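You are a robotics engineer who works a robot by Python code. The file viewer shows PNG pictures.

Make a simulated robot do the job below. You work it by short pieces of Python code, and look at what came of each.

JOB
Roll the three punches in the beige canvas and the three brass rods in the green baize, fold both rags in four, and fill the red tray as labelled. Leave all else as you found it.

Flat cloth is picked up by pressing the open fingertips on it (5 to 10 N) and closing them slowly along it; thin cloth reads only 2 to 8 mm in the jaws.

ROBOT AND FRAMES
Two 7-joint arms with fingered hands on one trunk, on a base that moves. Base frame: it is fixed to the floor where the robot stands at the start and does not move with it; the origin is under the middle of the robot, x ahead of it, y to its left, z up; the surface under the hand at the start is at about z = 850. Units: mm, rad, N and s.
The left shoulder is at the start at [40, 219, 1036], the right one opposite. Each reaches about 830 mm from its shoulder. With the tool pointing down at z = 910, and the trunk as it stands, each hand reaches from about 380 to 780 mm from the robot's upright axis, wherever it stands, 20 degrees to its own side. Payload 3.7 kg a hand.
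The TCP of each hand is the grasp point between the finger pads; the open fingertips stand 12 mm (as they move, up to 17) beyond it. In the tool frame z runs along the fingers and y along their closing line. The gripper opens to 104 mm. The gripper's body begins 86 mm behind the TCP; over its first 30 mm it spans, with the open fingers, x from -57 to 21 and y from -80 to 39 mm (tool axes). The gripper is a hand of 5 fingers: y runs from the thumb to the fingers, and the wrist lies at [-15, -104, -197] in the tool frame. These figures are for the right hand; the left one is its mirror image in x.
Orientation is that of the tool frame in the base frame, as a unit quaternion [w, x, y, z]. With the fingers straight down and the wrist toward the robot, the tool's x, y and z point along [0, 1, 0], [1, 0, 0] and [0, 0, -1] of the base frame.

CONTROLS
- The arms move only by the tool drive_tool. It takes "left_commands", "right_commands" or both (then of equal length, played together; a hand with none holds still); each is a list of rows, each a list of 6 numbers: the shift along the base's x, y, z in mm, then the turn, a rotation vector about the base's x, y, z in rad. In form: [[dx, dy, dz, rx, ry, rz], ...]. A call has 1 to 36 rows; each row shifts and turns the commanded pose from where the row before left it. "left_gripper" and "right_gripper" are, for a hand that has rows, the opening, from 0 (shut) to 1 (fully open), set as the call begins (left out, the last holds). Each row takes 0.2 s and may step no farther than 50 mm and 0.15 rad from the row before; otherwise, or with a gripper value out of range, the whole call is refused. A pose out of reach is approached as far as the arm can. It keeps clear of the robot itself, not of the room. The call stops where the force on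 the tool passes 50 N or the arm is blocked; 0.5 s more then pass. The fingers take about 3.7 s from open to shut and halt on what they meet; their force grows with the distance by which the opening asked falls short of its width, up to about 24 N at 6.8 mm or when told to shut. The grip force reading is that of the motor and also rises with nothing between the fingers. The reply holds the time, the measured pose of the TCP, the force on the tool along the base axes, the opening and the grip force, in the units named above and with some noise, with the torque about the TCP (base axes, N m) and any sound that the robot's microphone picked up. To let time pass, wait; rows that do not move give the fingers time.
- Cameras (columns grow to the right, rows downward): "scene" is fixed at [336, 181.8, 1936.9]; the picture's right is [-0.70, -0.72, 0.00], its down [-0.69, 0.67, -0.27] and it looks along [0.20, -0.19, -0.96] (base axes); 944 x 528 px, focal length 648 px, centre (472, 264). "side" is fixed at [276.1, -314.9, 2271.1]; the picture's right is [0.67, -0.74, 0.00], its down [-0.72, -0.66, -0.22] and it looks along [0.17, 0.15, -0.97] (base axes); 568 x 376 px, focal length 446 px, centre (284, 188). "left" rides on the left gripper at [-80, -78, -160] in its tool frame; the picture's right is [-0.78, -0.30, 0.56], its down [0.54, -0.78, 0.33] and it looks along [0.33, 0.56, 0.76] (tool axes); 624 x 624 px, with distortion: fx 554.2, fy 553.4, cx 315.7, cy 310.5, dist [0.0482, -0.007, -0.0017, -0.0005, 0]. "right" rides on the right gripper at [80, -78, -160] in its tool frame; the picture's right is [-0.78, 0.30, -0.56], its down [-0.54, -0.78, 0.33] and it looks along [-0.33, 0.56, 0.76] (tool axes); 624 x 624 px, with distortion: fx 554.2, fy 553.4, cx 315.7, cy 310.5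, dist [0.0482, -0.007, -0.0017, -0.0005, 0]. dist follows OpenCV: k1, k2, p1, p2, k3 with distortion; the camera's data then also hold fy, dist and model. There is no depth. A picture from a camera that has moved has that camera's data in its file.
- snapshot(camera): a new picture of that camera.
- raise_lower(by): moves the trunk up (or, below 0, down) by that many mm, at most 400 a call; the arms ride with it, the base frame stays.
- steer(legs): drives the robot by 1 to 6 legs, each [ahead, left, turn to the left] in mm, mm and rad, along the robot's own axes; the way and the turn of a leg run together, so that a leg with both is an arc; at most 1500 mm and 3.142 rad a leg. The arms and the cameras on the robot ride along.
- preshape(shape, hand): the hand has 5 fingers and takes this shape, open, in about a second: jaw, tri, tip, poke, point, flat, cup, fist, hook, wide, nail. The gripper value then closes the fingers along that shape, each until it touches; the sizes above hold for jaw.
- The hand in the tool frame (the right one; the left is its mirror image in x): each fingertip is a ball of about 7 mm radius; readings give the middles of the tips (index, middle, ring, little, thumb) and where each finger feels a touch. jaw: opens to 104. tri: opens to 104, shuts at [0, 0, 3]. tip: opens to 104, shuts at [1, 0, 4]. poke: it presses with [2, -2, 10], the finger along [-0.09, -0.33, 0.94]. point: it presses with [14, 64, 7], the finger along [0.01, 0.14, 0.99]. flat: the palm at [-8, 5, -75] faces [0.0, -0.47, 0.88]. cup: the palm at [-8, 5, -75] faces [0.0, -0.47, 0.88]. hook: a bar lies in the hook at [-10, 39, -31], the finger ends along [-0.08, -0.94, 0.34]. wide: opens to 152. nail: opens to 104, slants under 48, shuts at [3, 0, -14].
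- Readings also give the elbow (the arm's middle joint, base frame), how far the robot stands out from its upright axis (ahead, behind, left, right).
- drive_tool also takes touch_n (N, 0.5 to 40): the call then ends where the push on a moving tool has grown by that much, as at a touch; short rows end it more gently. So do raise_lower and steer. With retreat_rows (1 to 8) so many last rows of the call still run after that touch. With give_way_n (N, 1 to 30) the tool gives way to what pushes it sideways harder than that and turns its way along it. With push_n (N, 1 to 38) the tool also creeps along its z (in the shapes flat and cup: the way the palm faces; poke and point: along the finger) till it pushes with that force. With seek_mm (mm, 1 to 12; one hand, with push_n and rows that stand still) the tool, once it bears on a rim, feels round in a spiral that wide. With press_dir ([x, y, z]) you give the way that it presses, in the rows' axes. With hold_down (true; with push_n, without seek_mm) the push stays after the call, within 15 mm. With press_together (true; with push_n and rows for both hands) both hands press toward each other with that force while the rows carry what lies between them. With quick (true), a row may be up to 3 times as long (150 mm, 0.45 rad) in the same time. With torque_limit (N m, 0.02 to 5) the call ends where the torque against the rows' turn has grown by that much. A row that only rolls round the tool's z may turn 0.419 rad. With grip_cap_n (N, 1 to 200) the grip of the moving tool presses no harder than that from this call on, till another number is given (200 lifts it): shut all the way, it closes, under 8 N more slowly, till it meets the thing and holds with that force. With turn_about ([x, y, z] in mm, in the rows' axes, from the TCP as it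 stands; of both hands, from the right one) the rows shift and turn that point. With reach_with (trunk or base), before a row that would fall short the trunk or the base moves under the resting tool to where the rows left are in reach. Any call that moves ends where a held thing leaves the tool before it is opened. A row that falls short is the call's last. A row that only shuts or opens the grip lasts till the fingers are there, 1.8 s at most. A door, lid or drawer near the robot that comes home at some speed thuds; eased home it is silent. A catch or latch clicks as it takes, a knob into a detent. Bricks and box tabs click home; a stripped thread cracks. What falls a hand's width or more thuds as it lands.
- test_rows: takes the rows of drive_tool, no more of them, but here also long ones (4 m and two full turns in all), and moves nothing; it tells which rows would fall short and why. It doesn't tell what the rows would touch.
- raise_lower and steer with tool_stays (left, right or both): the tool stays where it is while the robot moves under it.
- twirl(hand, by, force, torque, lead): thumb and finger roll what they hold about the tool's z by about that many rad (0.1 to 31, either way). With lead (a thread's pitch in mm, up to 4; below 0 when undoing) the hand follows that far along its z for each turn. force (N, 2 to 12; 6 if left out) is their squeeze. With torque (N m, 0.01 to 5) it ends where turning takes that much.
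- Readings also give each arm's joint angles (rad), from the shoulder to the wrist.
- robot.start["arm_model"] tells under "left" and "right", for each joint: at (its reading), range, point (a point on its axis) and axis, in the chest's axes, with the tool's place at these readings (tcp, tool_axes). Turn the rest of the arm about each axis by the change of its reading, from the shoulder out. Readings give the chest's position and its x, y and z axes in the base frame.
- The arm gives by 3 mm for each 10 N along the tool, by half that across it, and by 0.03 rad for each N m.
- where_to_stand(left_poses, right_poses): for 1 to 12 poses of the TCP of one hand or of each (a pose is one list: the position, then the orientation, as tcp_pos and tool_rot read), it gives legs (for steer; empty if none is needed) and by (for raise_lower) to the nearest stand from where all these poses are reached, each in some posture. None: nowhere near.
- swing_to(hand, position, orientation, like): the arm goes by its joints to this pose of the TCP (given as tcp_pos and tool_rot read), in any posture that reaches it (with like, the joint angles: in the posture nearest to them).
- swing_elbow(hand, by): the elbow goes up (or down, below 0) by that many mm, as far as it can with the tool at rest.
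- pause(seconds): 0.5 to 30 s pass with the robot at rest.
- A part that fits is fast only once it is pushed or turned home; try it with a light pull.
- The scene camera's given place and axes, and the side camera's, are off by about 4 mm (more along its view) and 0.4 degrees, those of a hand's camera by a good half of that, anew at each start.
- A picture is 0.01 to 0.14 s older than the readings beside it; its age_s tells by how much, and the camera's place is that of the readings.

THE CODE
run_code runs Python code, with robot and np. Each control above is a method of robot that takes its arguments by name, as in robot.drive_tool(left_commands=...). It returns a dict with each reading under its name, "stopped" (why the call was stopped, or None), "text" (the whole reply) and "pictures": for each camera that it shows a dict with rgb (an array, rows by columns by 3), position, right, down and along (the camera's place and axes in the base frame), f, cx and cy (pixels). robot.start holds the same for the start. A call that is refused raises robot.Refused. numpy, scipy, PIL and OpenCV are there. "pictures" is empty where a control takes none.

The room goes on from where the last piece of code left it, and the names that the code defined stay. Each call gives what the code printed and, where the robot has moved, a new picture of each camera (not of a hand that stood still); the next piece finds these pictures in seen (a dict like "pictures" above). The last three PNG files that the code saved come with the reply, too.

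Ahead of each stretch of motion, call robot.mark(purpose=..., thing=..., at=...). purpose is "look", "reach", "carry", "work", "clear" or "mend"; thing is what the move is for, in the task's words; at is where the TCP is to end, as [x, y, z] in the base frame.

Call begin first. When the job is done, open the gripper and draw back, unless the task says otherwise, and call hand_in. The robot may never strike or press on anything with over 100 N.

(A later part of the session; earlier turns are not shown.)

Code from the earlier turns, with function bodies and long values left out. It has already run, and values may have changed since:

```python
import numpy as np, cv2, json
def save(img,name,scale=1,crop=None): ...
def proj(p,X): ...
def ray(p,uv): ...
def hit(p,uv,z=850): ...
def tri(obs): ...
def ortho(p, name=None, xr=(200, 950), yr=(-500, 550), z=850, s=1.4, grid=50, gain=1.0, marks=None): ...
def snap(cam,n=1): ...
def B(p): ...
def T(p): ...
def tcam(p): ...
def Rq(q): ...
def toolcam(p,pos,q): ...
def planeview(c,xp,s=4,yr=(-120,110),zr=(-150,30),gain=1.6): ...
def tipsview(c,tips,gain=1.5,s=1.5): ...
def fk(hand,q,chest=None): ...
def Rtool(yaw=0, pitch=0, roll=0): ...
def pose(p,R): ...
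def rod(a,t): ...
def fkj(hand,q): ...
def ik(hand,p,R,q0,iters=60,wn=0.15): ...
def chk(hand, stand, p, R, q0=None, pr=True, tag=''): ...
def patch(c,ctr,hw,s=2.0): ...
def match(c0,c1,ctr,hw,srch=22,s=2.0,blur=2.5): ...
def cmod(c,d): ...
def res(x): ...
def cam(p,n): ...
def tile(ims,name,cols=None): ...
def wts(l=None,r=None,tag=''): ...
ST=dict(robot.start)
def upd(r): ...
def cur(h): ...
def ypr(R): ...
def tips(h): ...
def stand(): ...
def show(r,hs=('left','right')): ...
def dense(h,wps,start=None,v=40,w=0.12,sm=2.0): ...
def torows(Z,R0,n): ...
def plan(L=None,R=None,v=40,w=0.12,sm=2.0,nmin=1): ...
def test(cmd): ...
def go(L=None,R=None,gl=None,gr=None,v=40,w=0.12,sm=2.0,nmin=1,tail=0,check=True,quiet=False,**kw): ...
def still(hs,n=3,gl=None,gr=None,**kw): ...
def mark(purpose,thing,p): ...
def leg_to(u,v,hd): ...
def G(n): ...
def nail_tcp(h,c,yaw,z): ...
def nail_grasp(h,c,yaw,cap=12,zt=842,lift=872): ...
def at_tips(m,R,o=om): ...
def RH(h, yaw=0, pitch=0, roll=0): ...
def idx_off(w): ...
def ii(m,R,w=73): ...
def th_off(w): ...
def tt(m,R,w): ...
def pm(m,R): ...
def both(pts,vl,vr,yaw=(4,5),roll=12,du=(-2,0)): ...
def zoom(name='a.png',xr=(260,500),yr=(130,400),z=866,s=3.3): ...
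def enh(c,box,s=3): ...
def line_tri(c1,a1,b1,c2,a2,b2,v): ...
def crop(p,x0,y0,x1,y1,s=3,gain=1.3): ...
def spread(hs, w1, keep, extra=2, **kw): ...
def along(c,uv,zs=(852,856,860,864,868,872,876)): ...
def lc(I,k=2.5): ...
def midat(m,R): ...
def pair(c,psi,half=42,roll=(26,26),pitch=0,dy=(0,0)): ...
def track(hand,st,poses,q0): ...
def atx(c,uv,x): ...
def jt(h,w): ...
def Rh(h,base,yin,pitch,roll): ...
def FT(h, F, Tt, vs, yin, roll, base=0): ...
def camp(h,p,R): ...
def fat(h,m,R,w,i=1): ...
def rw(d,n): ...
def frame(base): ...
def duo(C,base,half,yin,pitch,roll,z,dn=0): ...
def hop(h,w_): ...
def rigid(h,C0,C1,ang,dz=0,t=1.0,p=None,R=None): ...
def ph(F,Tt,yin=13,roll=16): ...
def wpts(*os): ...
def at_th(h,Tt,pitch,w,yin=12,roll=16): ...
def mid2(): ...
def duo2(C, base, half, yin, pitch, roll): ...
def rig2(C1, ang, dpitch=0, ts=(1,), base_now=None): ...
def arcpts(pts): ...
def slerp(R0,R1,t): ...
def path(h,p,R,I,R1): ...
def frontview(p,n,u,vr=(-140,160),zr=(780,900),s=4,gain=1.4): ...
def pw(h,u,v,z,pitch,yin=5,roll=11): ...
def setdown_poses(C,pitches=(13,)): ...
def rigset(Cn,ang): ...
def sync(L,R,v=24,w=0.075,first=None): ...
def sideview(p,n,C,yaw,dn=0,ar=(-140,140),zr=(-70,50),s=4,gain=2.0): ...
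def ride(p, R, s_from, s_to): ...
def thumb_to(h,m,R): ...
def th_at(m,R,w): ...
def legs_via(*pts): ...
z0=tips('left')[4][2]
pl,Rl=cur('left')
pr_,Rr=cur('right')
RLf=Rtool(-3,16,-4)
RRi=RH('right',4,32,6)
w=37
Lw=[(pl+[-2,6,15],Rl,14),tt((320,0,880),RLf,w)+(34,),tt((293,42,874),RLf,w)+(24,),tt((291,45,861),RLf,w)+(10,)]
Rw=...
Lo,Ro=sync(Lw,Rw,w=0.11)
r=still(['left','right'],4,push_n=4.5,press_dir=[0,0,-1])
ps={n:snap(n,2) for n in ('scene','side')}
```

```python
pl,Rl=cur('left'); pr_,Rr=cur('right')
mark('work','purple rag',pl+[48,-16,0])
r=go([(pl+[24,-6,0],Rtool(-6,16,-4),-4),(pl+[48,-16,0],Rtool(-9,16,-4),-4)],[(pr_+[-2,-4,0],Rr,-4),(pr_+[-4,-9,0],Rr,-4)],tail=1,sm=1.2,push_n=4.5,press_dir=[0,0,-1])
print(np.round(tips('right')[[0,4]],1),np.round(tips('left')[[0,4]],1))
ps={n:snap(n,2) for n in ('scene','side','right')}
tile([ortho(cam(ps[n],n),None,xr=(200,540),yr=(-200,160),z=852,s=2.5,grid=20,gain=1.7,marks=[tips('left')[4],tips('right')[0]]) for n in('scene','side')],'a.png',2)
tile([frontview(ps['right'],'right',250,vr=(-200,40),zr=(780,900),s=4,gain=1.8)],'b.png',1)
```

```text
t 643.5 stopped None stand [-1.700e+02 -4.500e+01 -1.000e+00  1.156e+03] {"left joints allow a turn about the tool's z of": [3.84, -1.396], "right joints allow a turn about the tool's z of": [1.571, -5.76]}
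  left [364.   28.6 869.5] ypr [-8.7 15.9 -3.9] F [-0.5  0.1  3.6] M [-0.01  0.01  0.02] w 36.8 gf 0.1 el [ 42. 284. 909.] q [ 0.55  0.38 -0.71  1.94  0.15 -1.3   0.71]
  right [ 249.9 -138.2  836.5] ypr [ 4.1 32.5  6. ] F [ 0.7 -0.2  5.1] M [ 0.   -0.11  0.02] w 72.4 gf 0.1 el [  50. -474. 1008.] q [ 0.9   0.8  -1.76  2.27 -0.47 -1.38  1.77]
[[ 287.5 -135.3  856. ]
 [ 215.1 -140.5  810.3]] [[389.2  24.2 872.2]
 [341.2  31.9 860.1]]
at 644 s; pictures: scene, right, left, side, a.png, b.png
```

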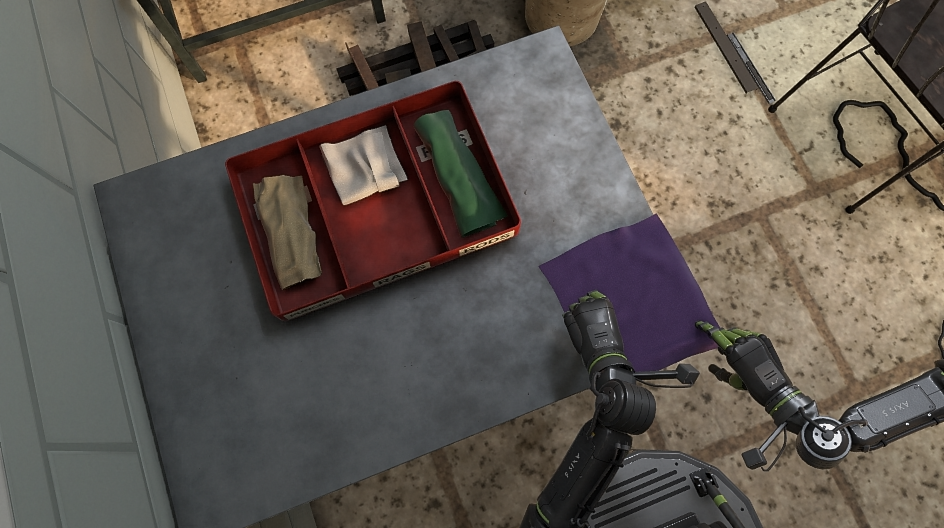

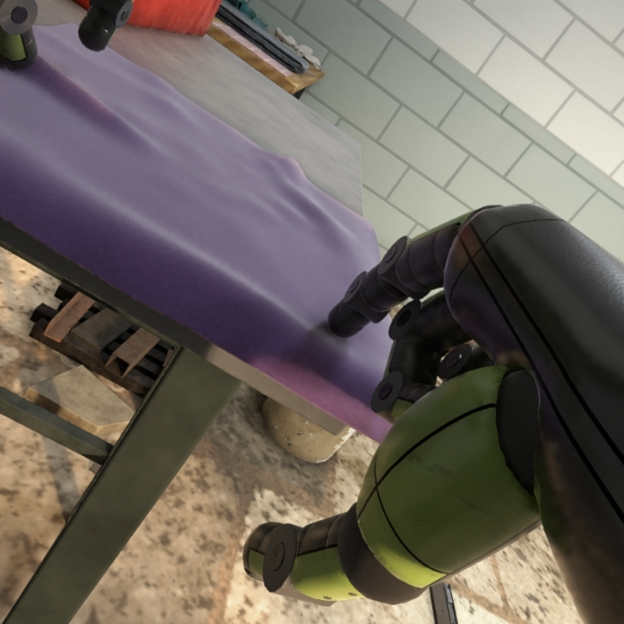

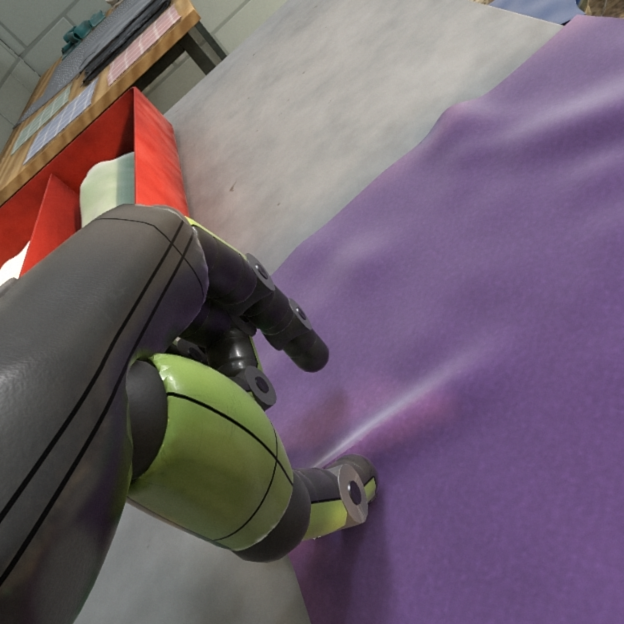

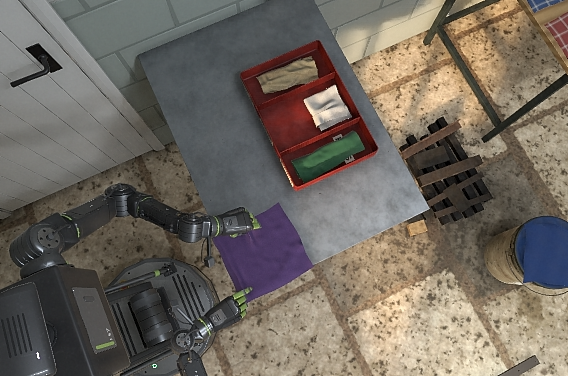

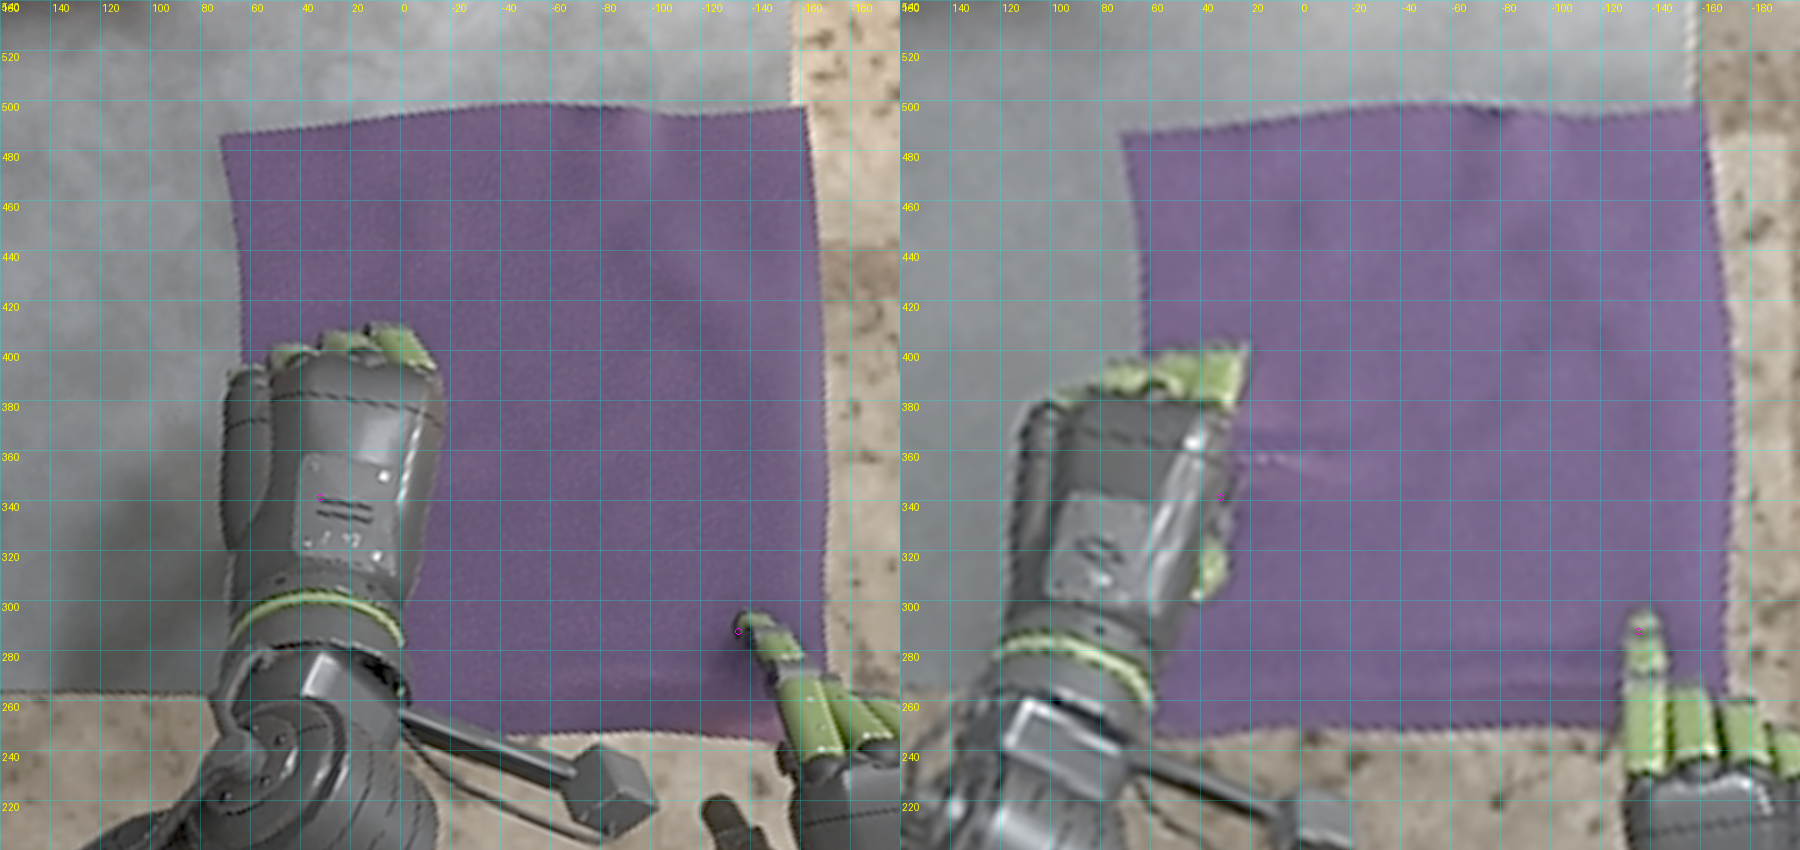

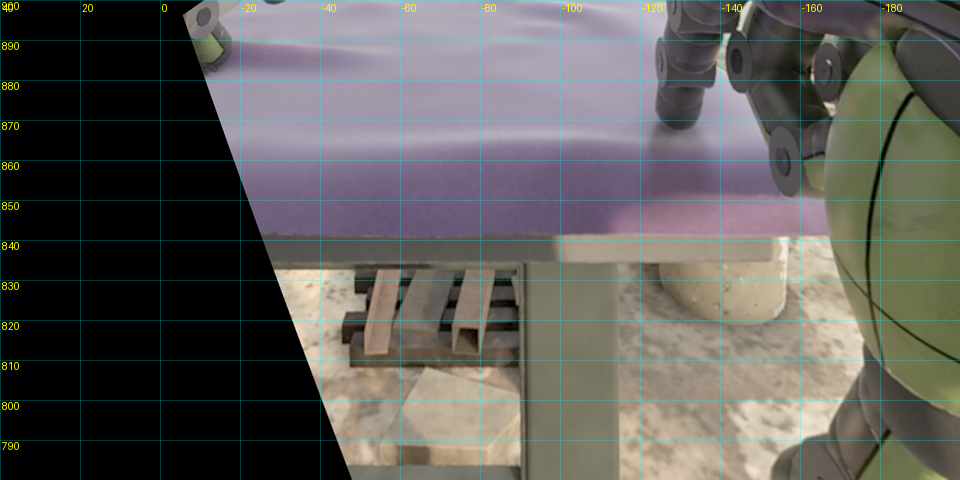

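```python
pl,Rl=cur('left'); pr_,Rr=cur('right')
mark('work','purple rag',pl+[1,-9,0])
r=go([(pl+[1,-9,0],Rl,-3)],[(pr_+[-3,-8,0],Rr,-3)],tail=0,sm=1.2,push_n=4.5,press_dir=[0,0,-1],quiet=True)
pl,Rl=cur('left'); pr_,Rr=cur('right')
RLs=RH('left',5,57,11); RRs=RH('right',5,57,11); w=50
Lw=[(pl+[-3,1,17],Rl,14),th_at((270,28,888),slerp(Rl,RLs,0.5),w)+(34,),th_at((226,32,868),slerp(Rl,RLs,0.9),w)+(28,),th_at((226,33,822),RLs,w)+(20,)]
Rw=[(pr_+[-3,0,12],Rr,14),th_at((214,-141,822),slerp(Rr,RRs,0.5),60)+(30,),th_at((222,-140,821),slerp(Rr,RRs,0.9),w)+(30,),th_at((226,-140,820),RRs,w)+(20,)]
Lo,Ro=sync(Lw,Rw,w=0.11)
mark('reach','purple rag',Lw[-1][0])
r=go(Lo,Ro,gl=w/104,gr=w/104,tail=1)
print(np.round(tips('right')[[0,4]],1),np.round(tips('left')[[0,4]],1))
ps={n:snap(n,2) for n in ('scene','side','left','right')}
tile([ortho(cam(ps[n],n),None,xr=(200,520),yr=(-220,120),z=852,s=2.7,grid=20,gain=1.7) for n in('scene','side')]+[frontview(ps['left'],'left',250,vr=(-100,120),zr=(780,900),s=4,gain=1.9),frontview(ps['right'],'right',250,vr=(-220,0),zr=(780,900),s=4,gain=1.9)],'a.png',2)
```

```text
t 648.4 stopped None stand [-1.700e+02 -4.500e+01 -1.000e+00  1.156e+03] {"left joints allow a turn about the tool's z of": [5.061, -0.873], "right joints allow a turn about the tool's z of": [2.967, -2.094]}
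  left [242.6  32.3 847.8] ypr [ -5.1  56.9 -10.8] F [-0.3 -1.4 -2.3] M [-0.08 -0.35  0.3 ] w 50.4 gf 0.0 el [-201.  283.  865.] q [-0.3   0.36 -0.56  2.09 -1.48 -0.43  1.68]
  right [ 242.6 -141.   847.1] ypr [ 5.3 56.6 10.5] F [-0.4 -0.6  0.5] M [-0.03  0.05  0.08] w 50.4 gf 0.1 el [  19. -479.  984.] q [ 0.75  0.82 -1.86  2.11 -1.16 -1.37  2.05]
[[ 263.5 -138.1  871.5]
 [ 227.2 -141.9  817.7]] [[263.2  29.1 872.7]
 [227.6  33.4 818.7]]
at 648 s; pictures: scene, right, left, side, a.png
```

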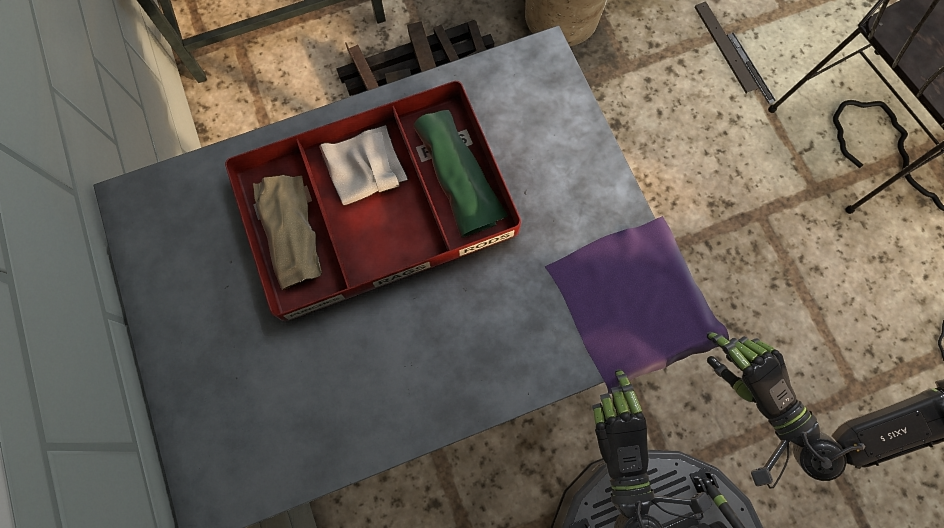

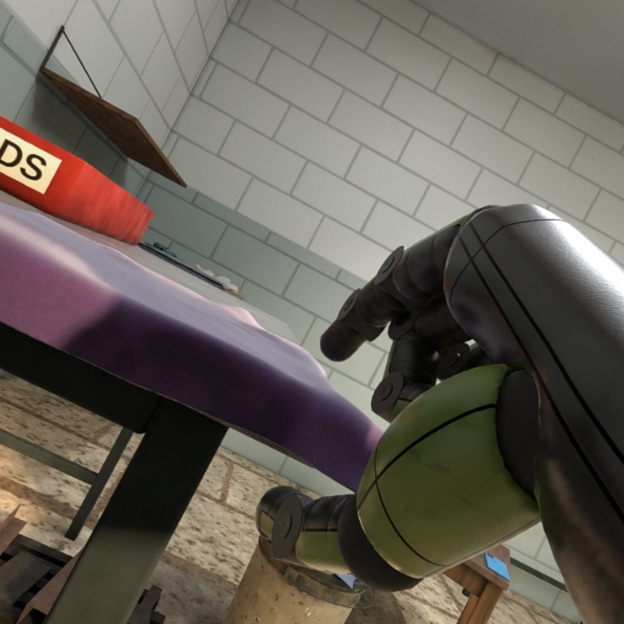

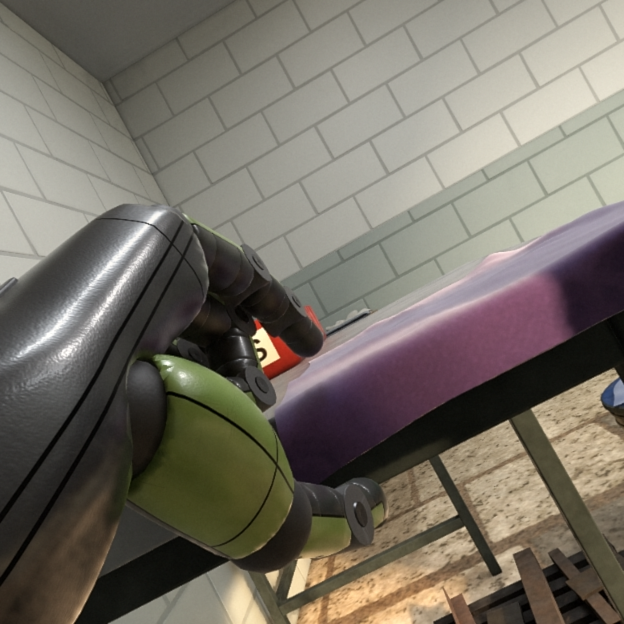

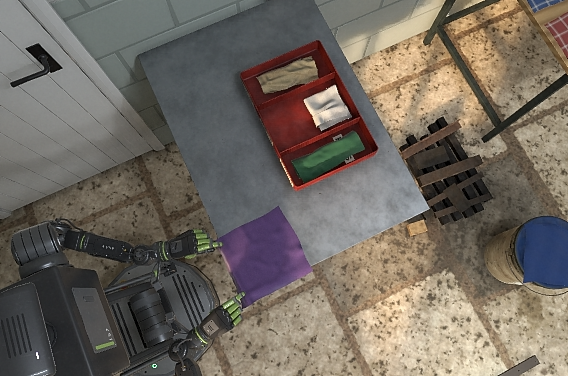

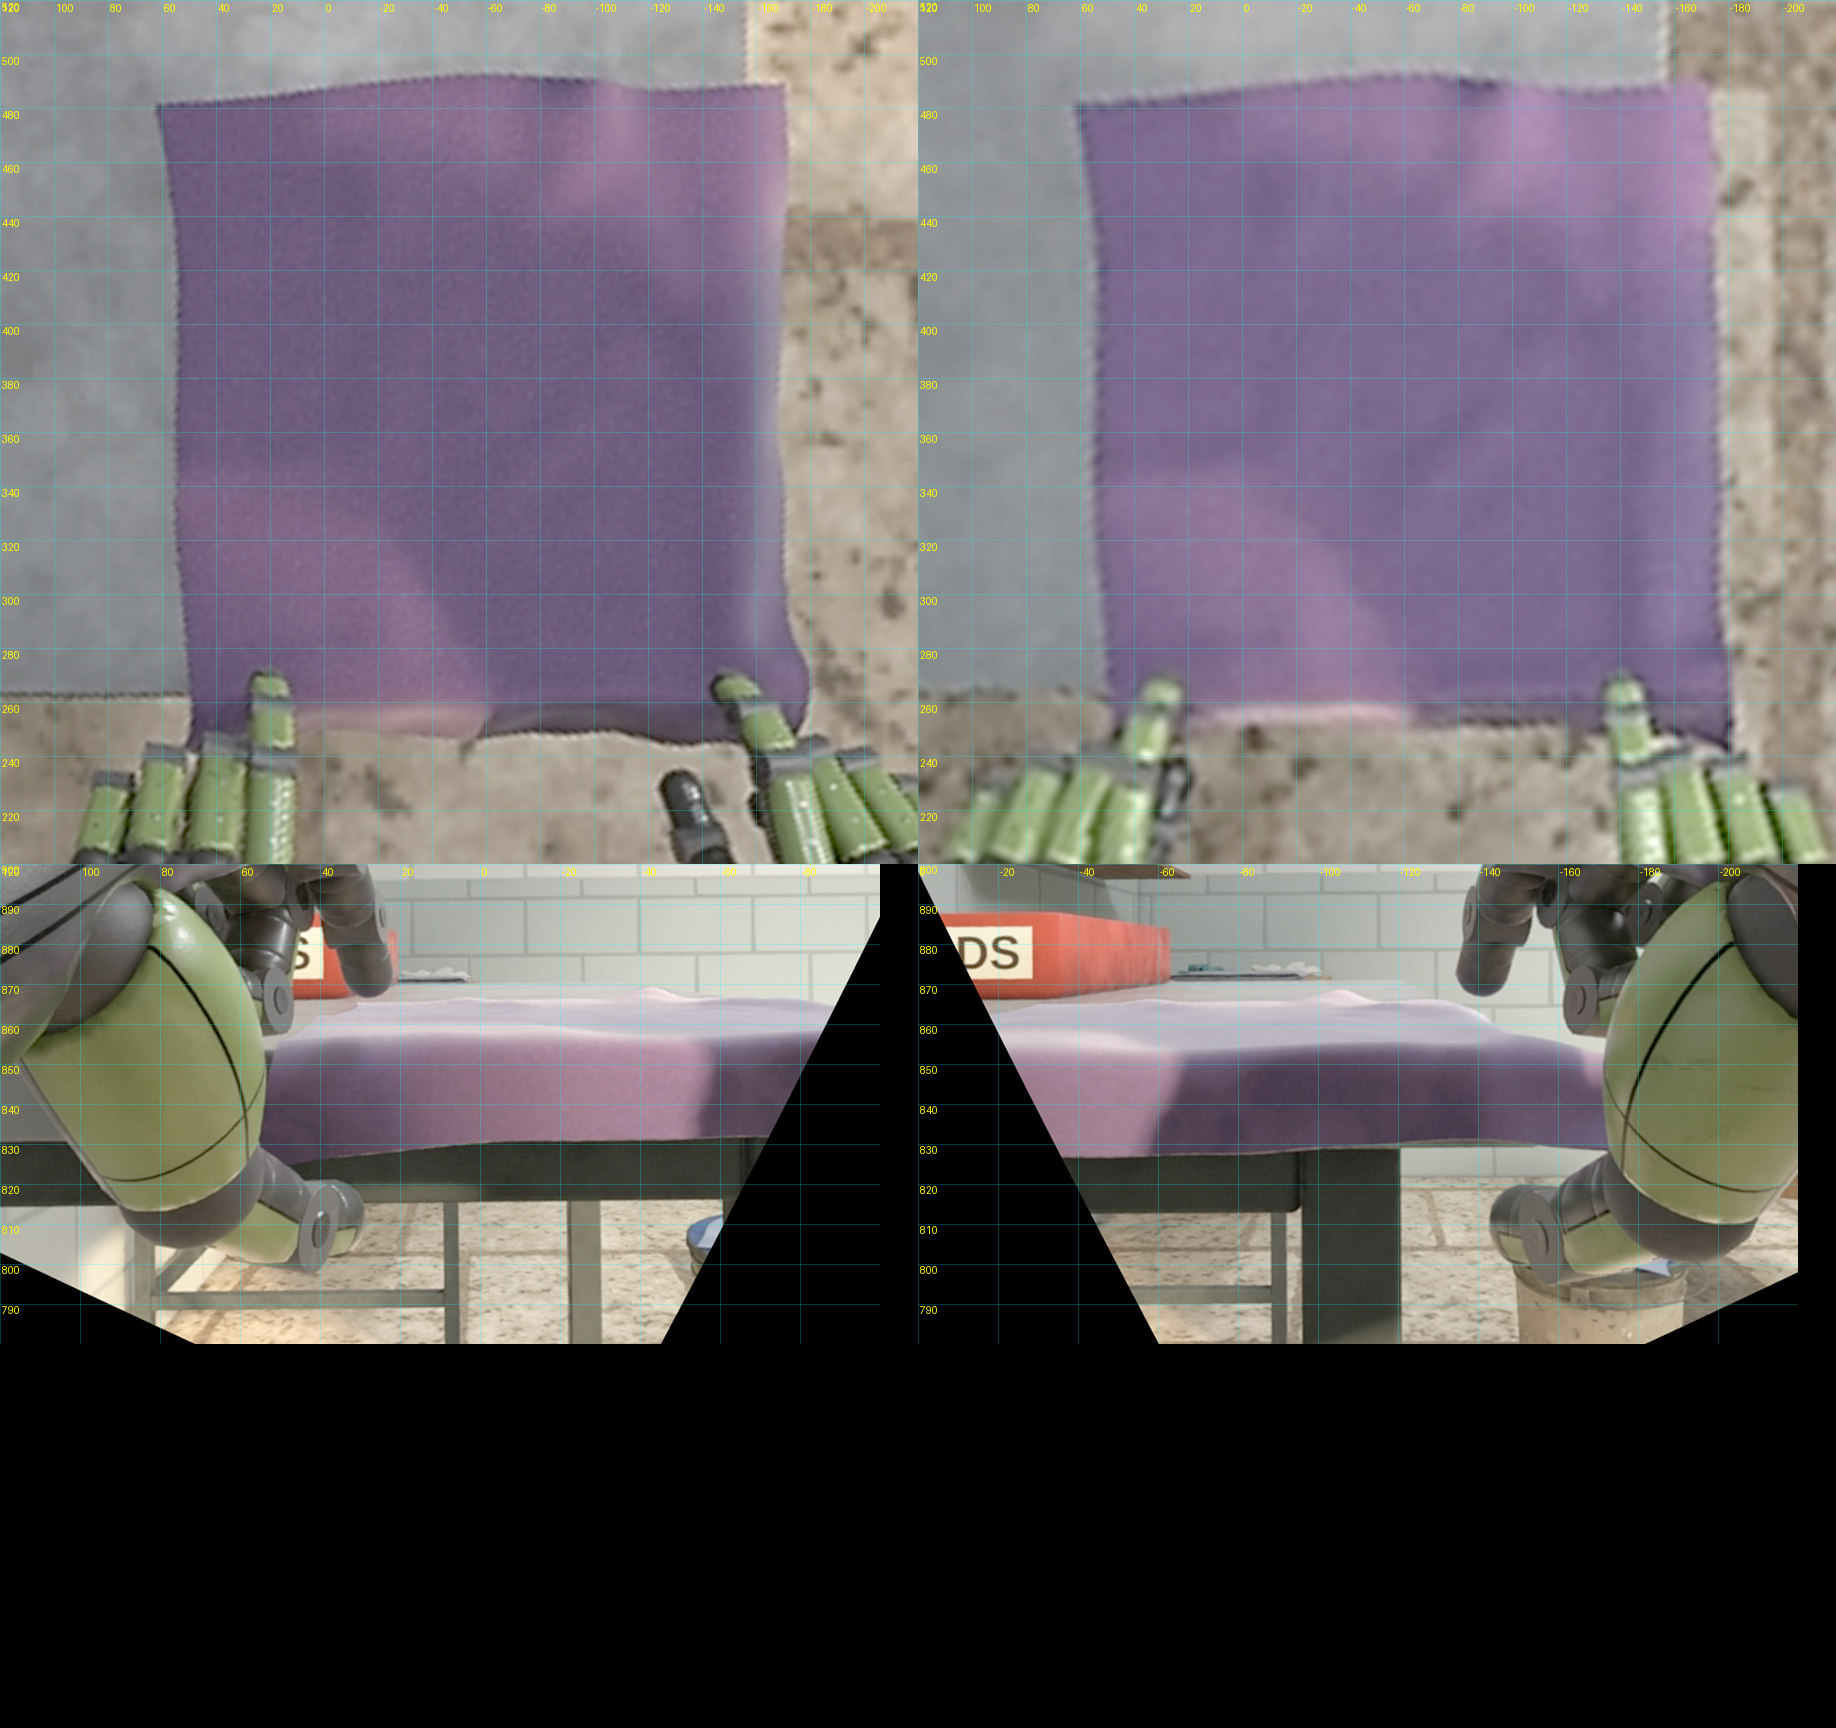

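```python
def scoop_path(v,dv,R):
    return [th_at((244,v-dv,817),R,50)+(-1.6,),th_at((253.3,v-dv,819),R,50)+(-1.6,),th_at((253.3,v-dv*0.5,836),R,46)+(-2,)]
def scoop_path2(v,dv,R):
    return [th_at((253.3,v-dv*0.2,850),R,36)+(-2,),th_at((254,v,858),R,28)+(-1.5,),th_at((257,v,861),R,22)+(-1.5,)]
mark('reach','purple rag',(264,24,879))
r=go(scoop_path(24,10,RLs),scoop_path(-146,-10,RRs),sm=1.2,quiet=True)
r=go(scoop_path2(24,10,RLs),scoop_path2(-146,-10,RRs),gl=21/104,gr=21/104,sm=1.2)
print(np.round(tips('right')[[0,4]],1),np.round(tips('left')[[0,4]],1))
ps={n:snap(n,2) for n in ('scene','side','left','right')}
tile([ortho(cam(ps[n],n),None,xr=(200,320),yr=(-200,90),z=870,s=3.2,grid=20,gain=1.7) for n in('scene','side')]+[crop(ps['left'],220,340,520,540,3,1.9),crop(ps['right'],130,340,430,540,3,1.9)],'a.png',2)
```

```text
t 652.7 stopped None stand [-1.700e+02 -4.500e+01 -1.000e+00  1.156e+03] {"left joints allow a turn about the tool's z of": [5.236, -0.873], "right joints allow a turn about the tool's z of": [2.443, -1.92]}
  left [264.5  24.  877.9] ypr [ -4.4  57.  -11.4] F [-0.3 -1.2 -2.6] M [-0.1  -0.4   0.25] w 23.4 gf 0.0 el [-173.  279.  858.] q [-0.21  0.35 -0.59  2.14 -1.19 -0.47  1.41]
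  right [ 265.3 -145.9  878.9] ypr [ 4.8 57.  11. ] F [-0.5 -0.3  0.5] M [-0.03  0.05  0.03] w 19.9 gf 0.0 el [  26. -488. 1003.] q [ 0.82  0.86 -1.82  2.17 -1.08 -1.32  2.03]
[[ 277.8 -144.   890.5]
 [ 257.1 -146.4  861.5]] [[277.2  22.5 891.6]
 [256.6  24.5 860.4]]
at 653 s; pictures: scene, right, left, side, a.png
```

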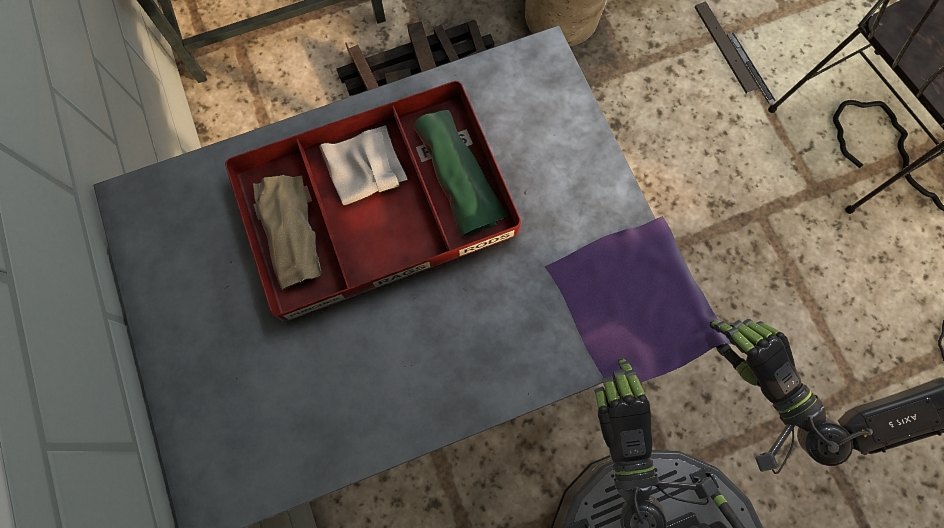

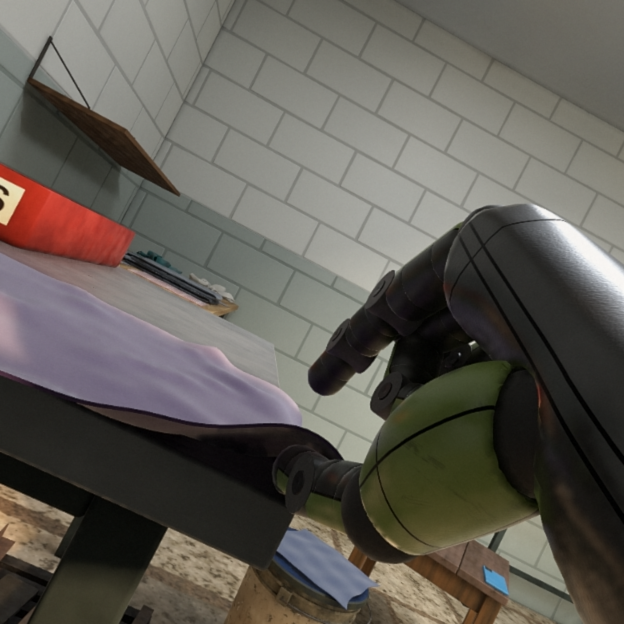

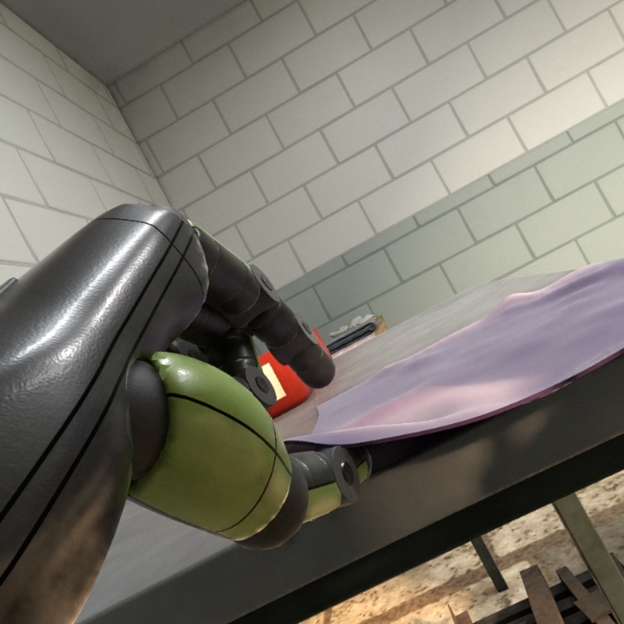

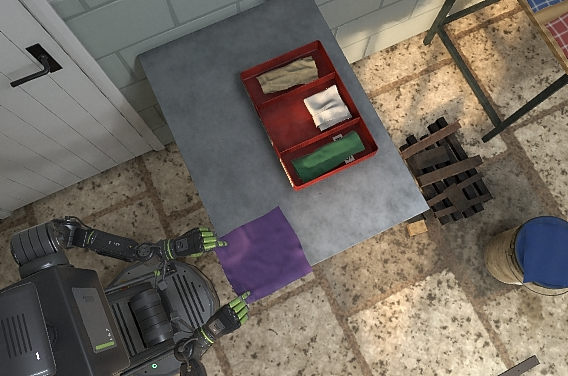

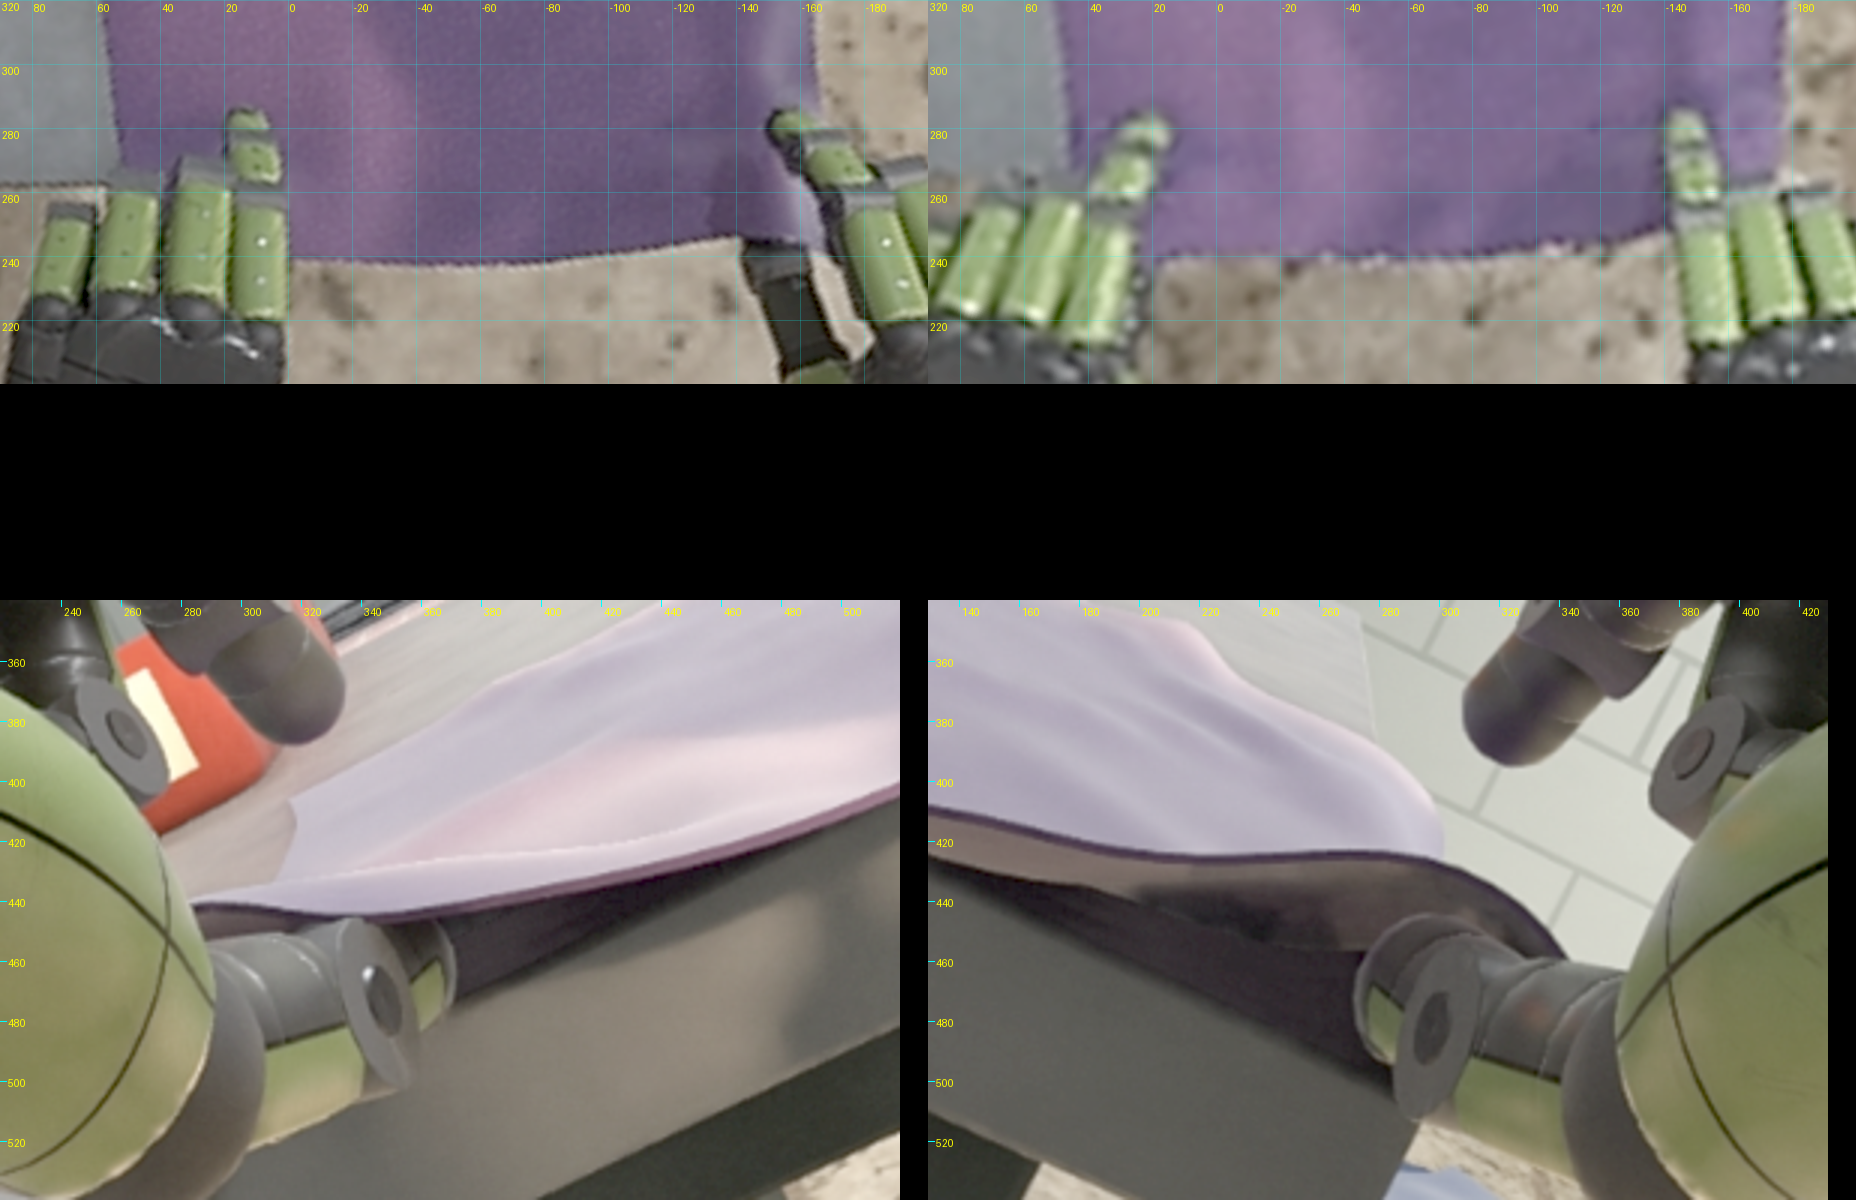

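```python
mark('reach','purple rag',(258,24,872))
r=go([pw('left',258,24,866.5,57)+(-4,)],[pw('right',258,-146,866.5,57)+(-4,)],tail=2,sm=1.0,gl=0,gr=0,grip_cap_n=12)
assert ST['left_grasp_force']>8 and ST['right_grasp_force']>8
arc=[(263,890,52,11),(283,924,40,11),(327,952,20,12),(380,946,0,13),(422,917,-15,14),(441,893,-22,14)]
Lw=[pw('left',u,24+10*i/5,z,pt,5,ro) for i,(u,z,pt,ro) in enumerate(arc)]; Rw=[pw('right',u+i*1.6,-146+9*i/5,z,pt,5,ro) for i,(u,z,pt,ro) in enumerate(arc)]
Lo,Ro=sync(Lw,Rw,v=20,w=0.10)
mark('work','purple rag',Lw[-1][0])
r=go(Lo,Ro,tail=1)
ps={n:snap(n,2) for n in ('scene','side','left','right')}
tile([ortho(cam(ps[n],n),None,xr=(300,520),yr=(-220,120),z=853,s=2.7,grid=20,gain=1.6) for n in('scene','side','left','right')],'a.png',2)
```

```text
t 654.6 stopped None stand [-1.700e+02 -4.500e+01 -1.000e+00  1.156e+03] {'left_mean force': [-0.77, -1.17, -2.55], 'right_mean force': [-0.45, -0.24, 0.58], "left joints allow a turn about the tool's z of": [5.236, -0.873], "right joints allow a turn about the tool's z of": [2.618, -1.92]}
  left [258.9  23.9 872.5] ypr [ -4.4  57.  -11.4] F [-0.2 -1.4 -2.6] M [-0.1  -0.39  0.28] w 1.8 gf 12.4 el [-178.  281.  860.] q [-0.22  0.36 -0.6   2.13 -1.25 -0.47  1.46]
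  right [ 258.8 -146.3  872. ] ypr [ 4.8 57.  11.2] F [-0.4 -0.4  0.7] M [-0.04  0.07  0.05] w 0.0 gf 12.0 el [  24. -488.  999.] q [ 0.8   0.86 -1.83  2.16 -1.1  -1.33  2.04]
t 659.3 stopped None stand [-1.700e+02 -4.500e+01 -1.000e+00  1.156e+03] {"left joints allow a turn about the tool's z of": [0.873, -0.873], "right joints allow a turn about the tool's z of": [0.873, -0.698]}
  left [447.5  33.9 893. ] ypr [ -5.4 -21.8 -14.2] F [-0.7  0.6  0.5] M [-0.03 -0.08  0.  ] w 1.0 gf 12.0 el [ 162.  209. 1029.] q [ 1.1   0.13 -0.61  0.97  0.73 -1.57  0.48]
  right [ 454.4 -137.1  893. ] ypr [  5.4 -22.   14.3] F [-0.4 -0.6  0.1] M [ 0.08 -0.07  0.  ] w 0.0 gf 11.8 el [ 174. -345. 1129.] q [ 1.48  0.33 -1.56  0.91  1.57 -1.17  0.6 ]
at 659 s; pictures: scene, right, left, side, a.png
```

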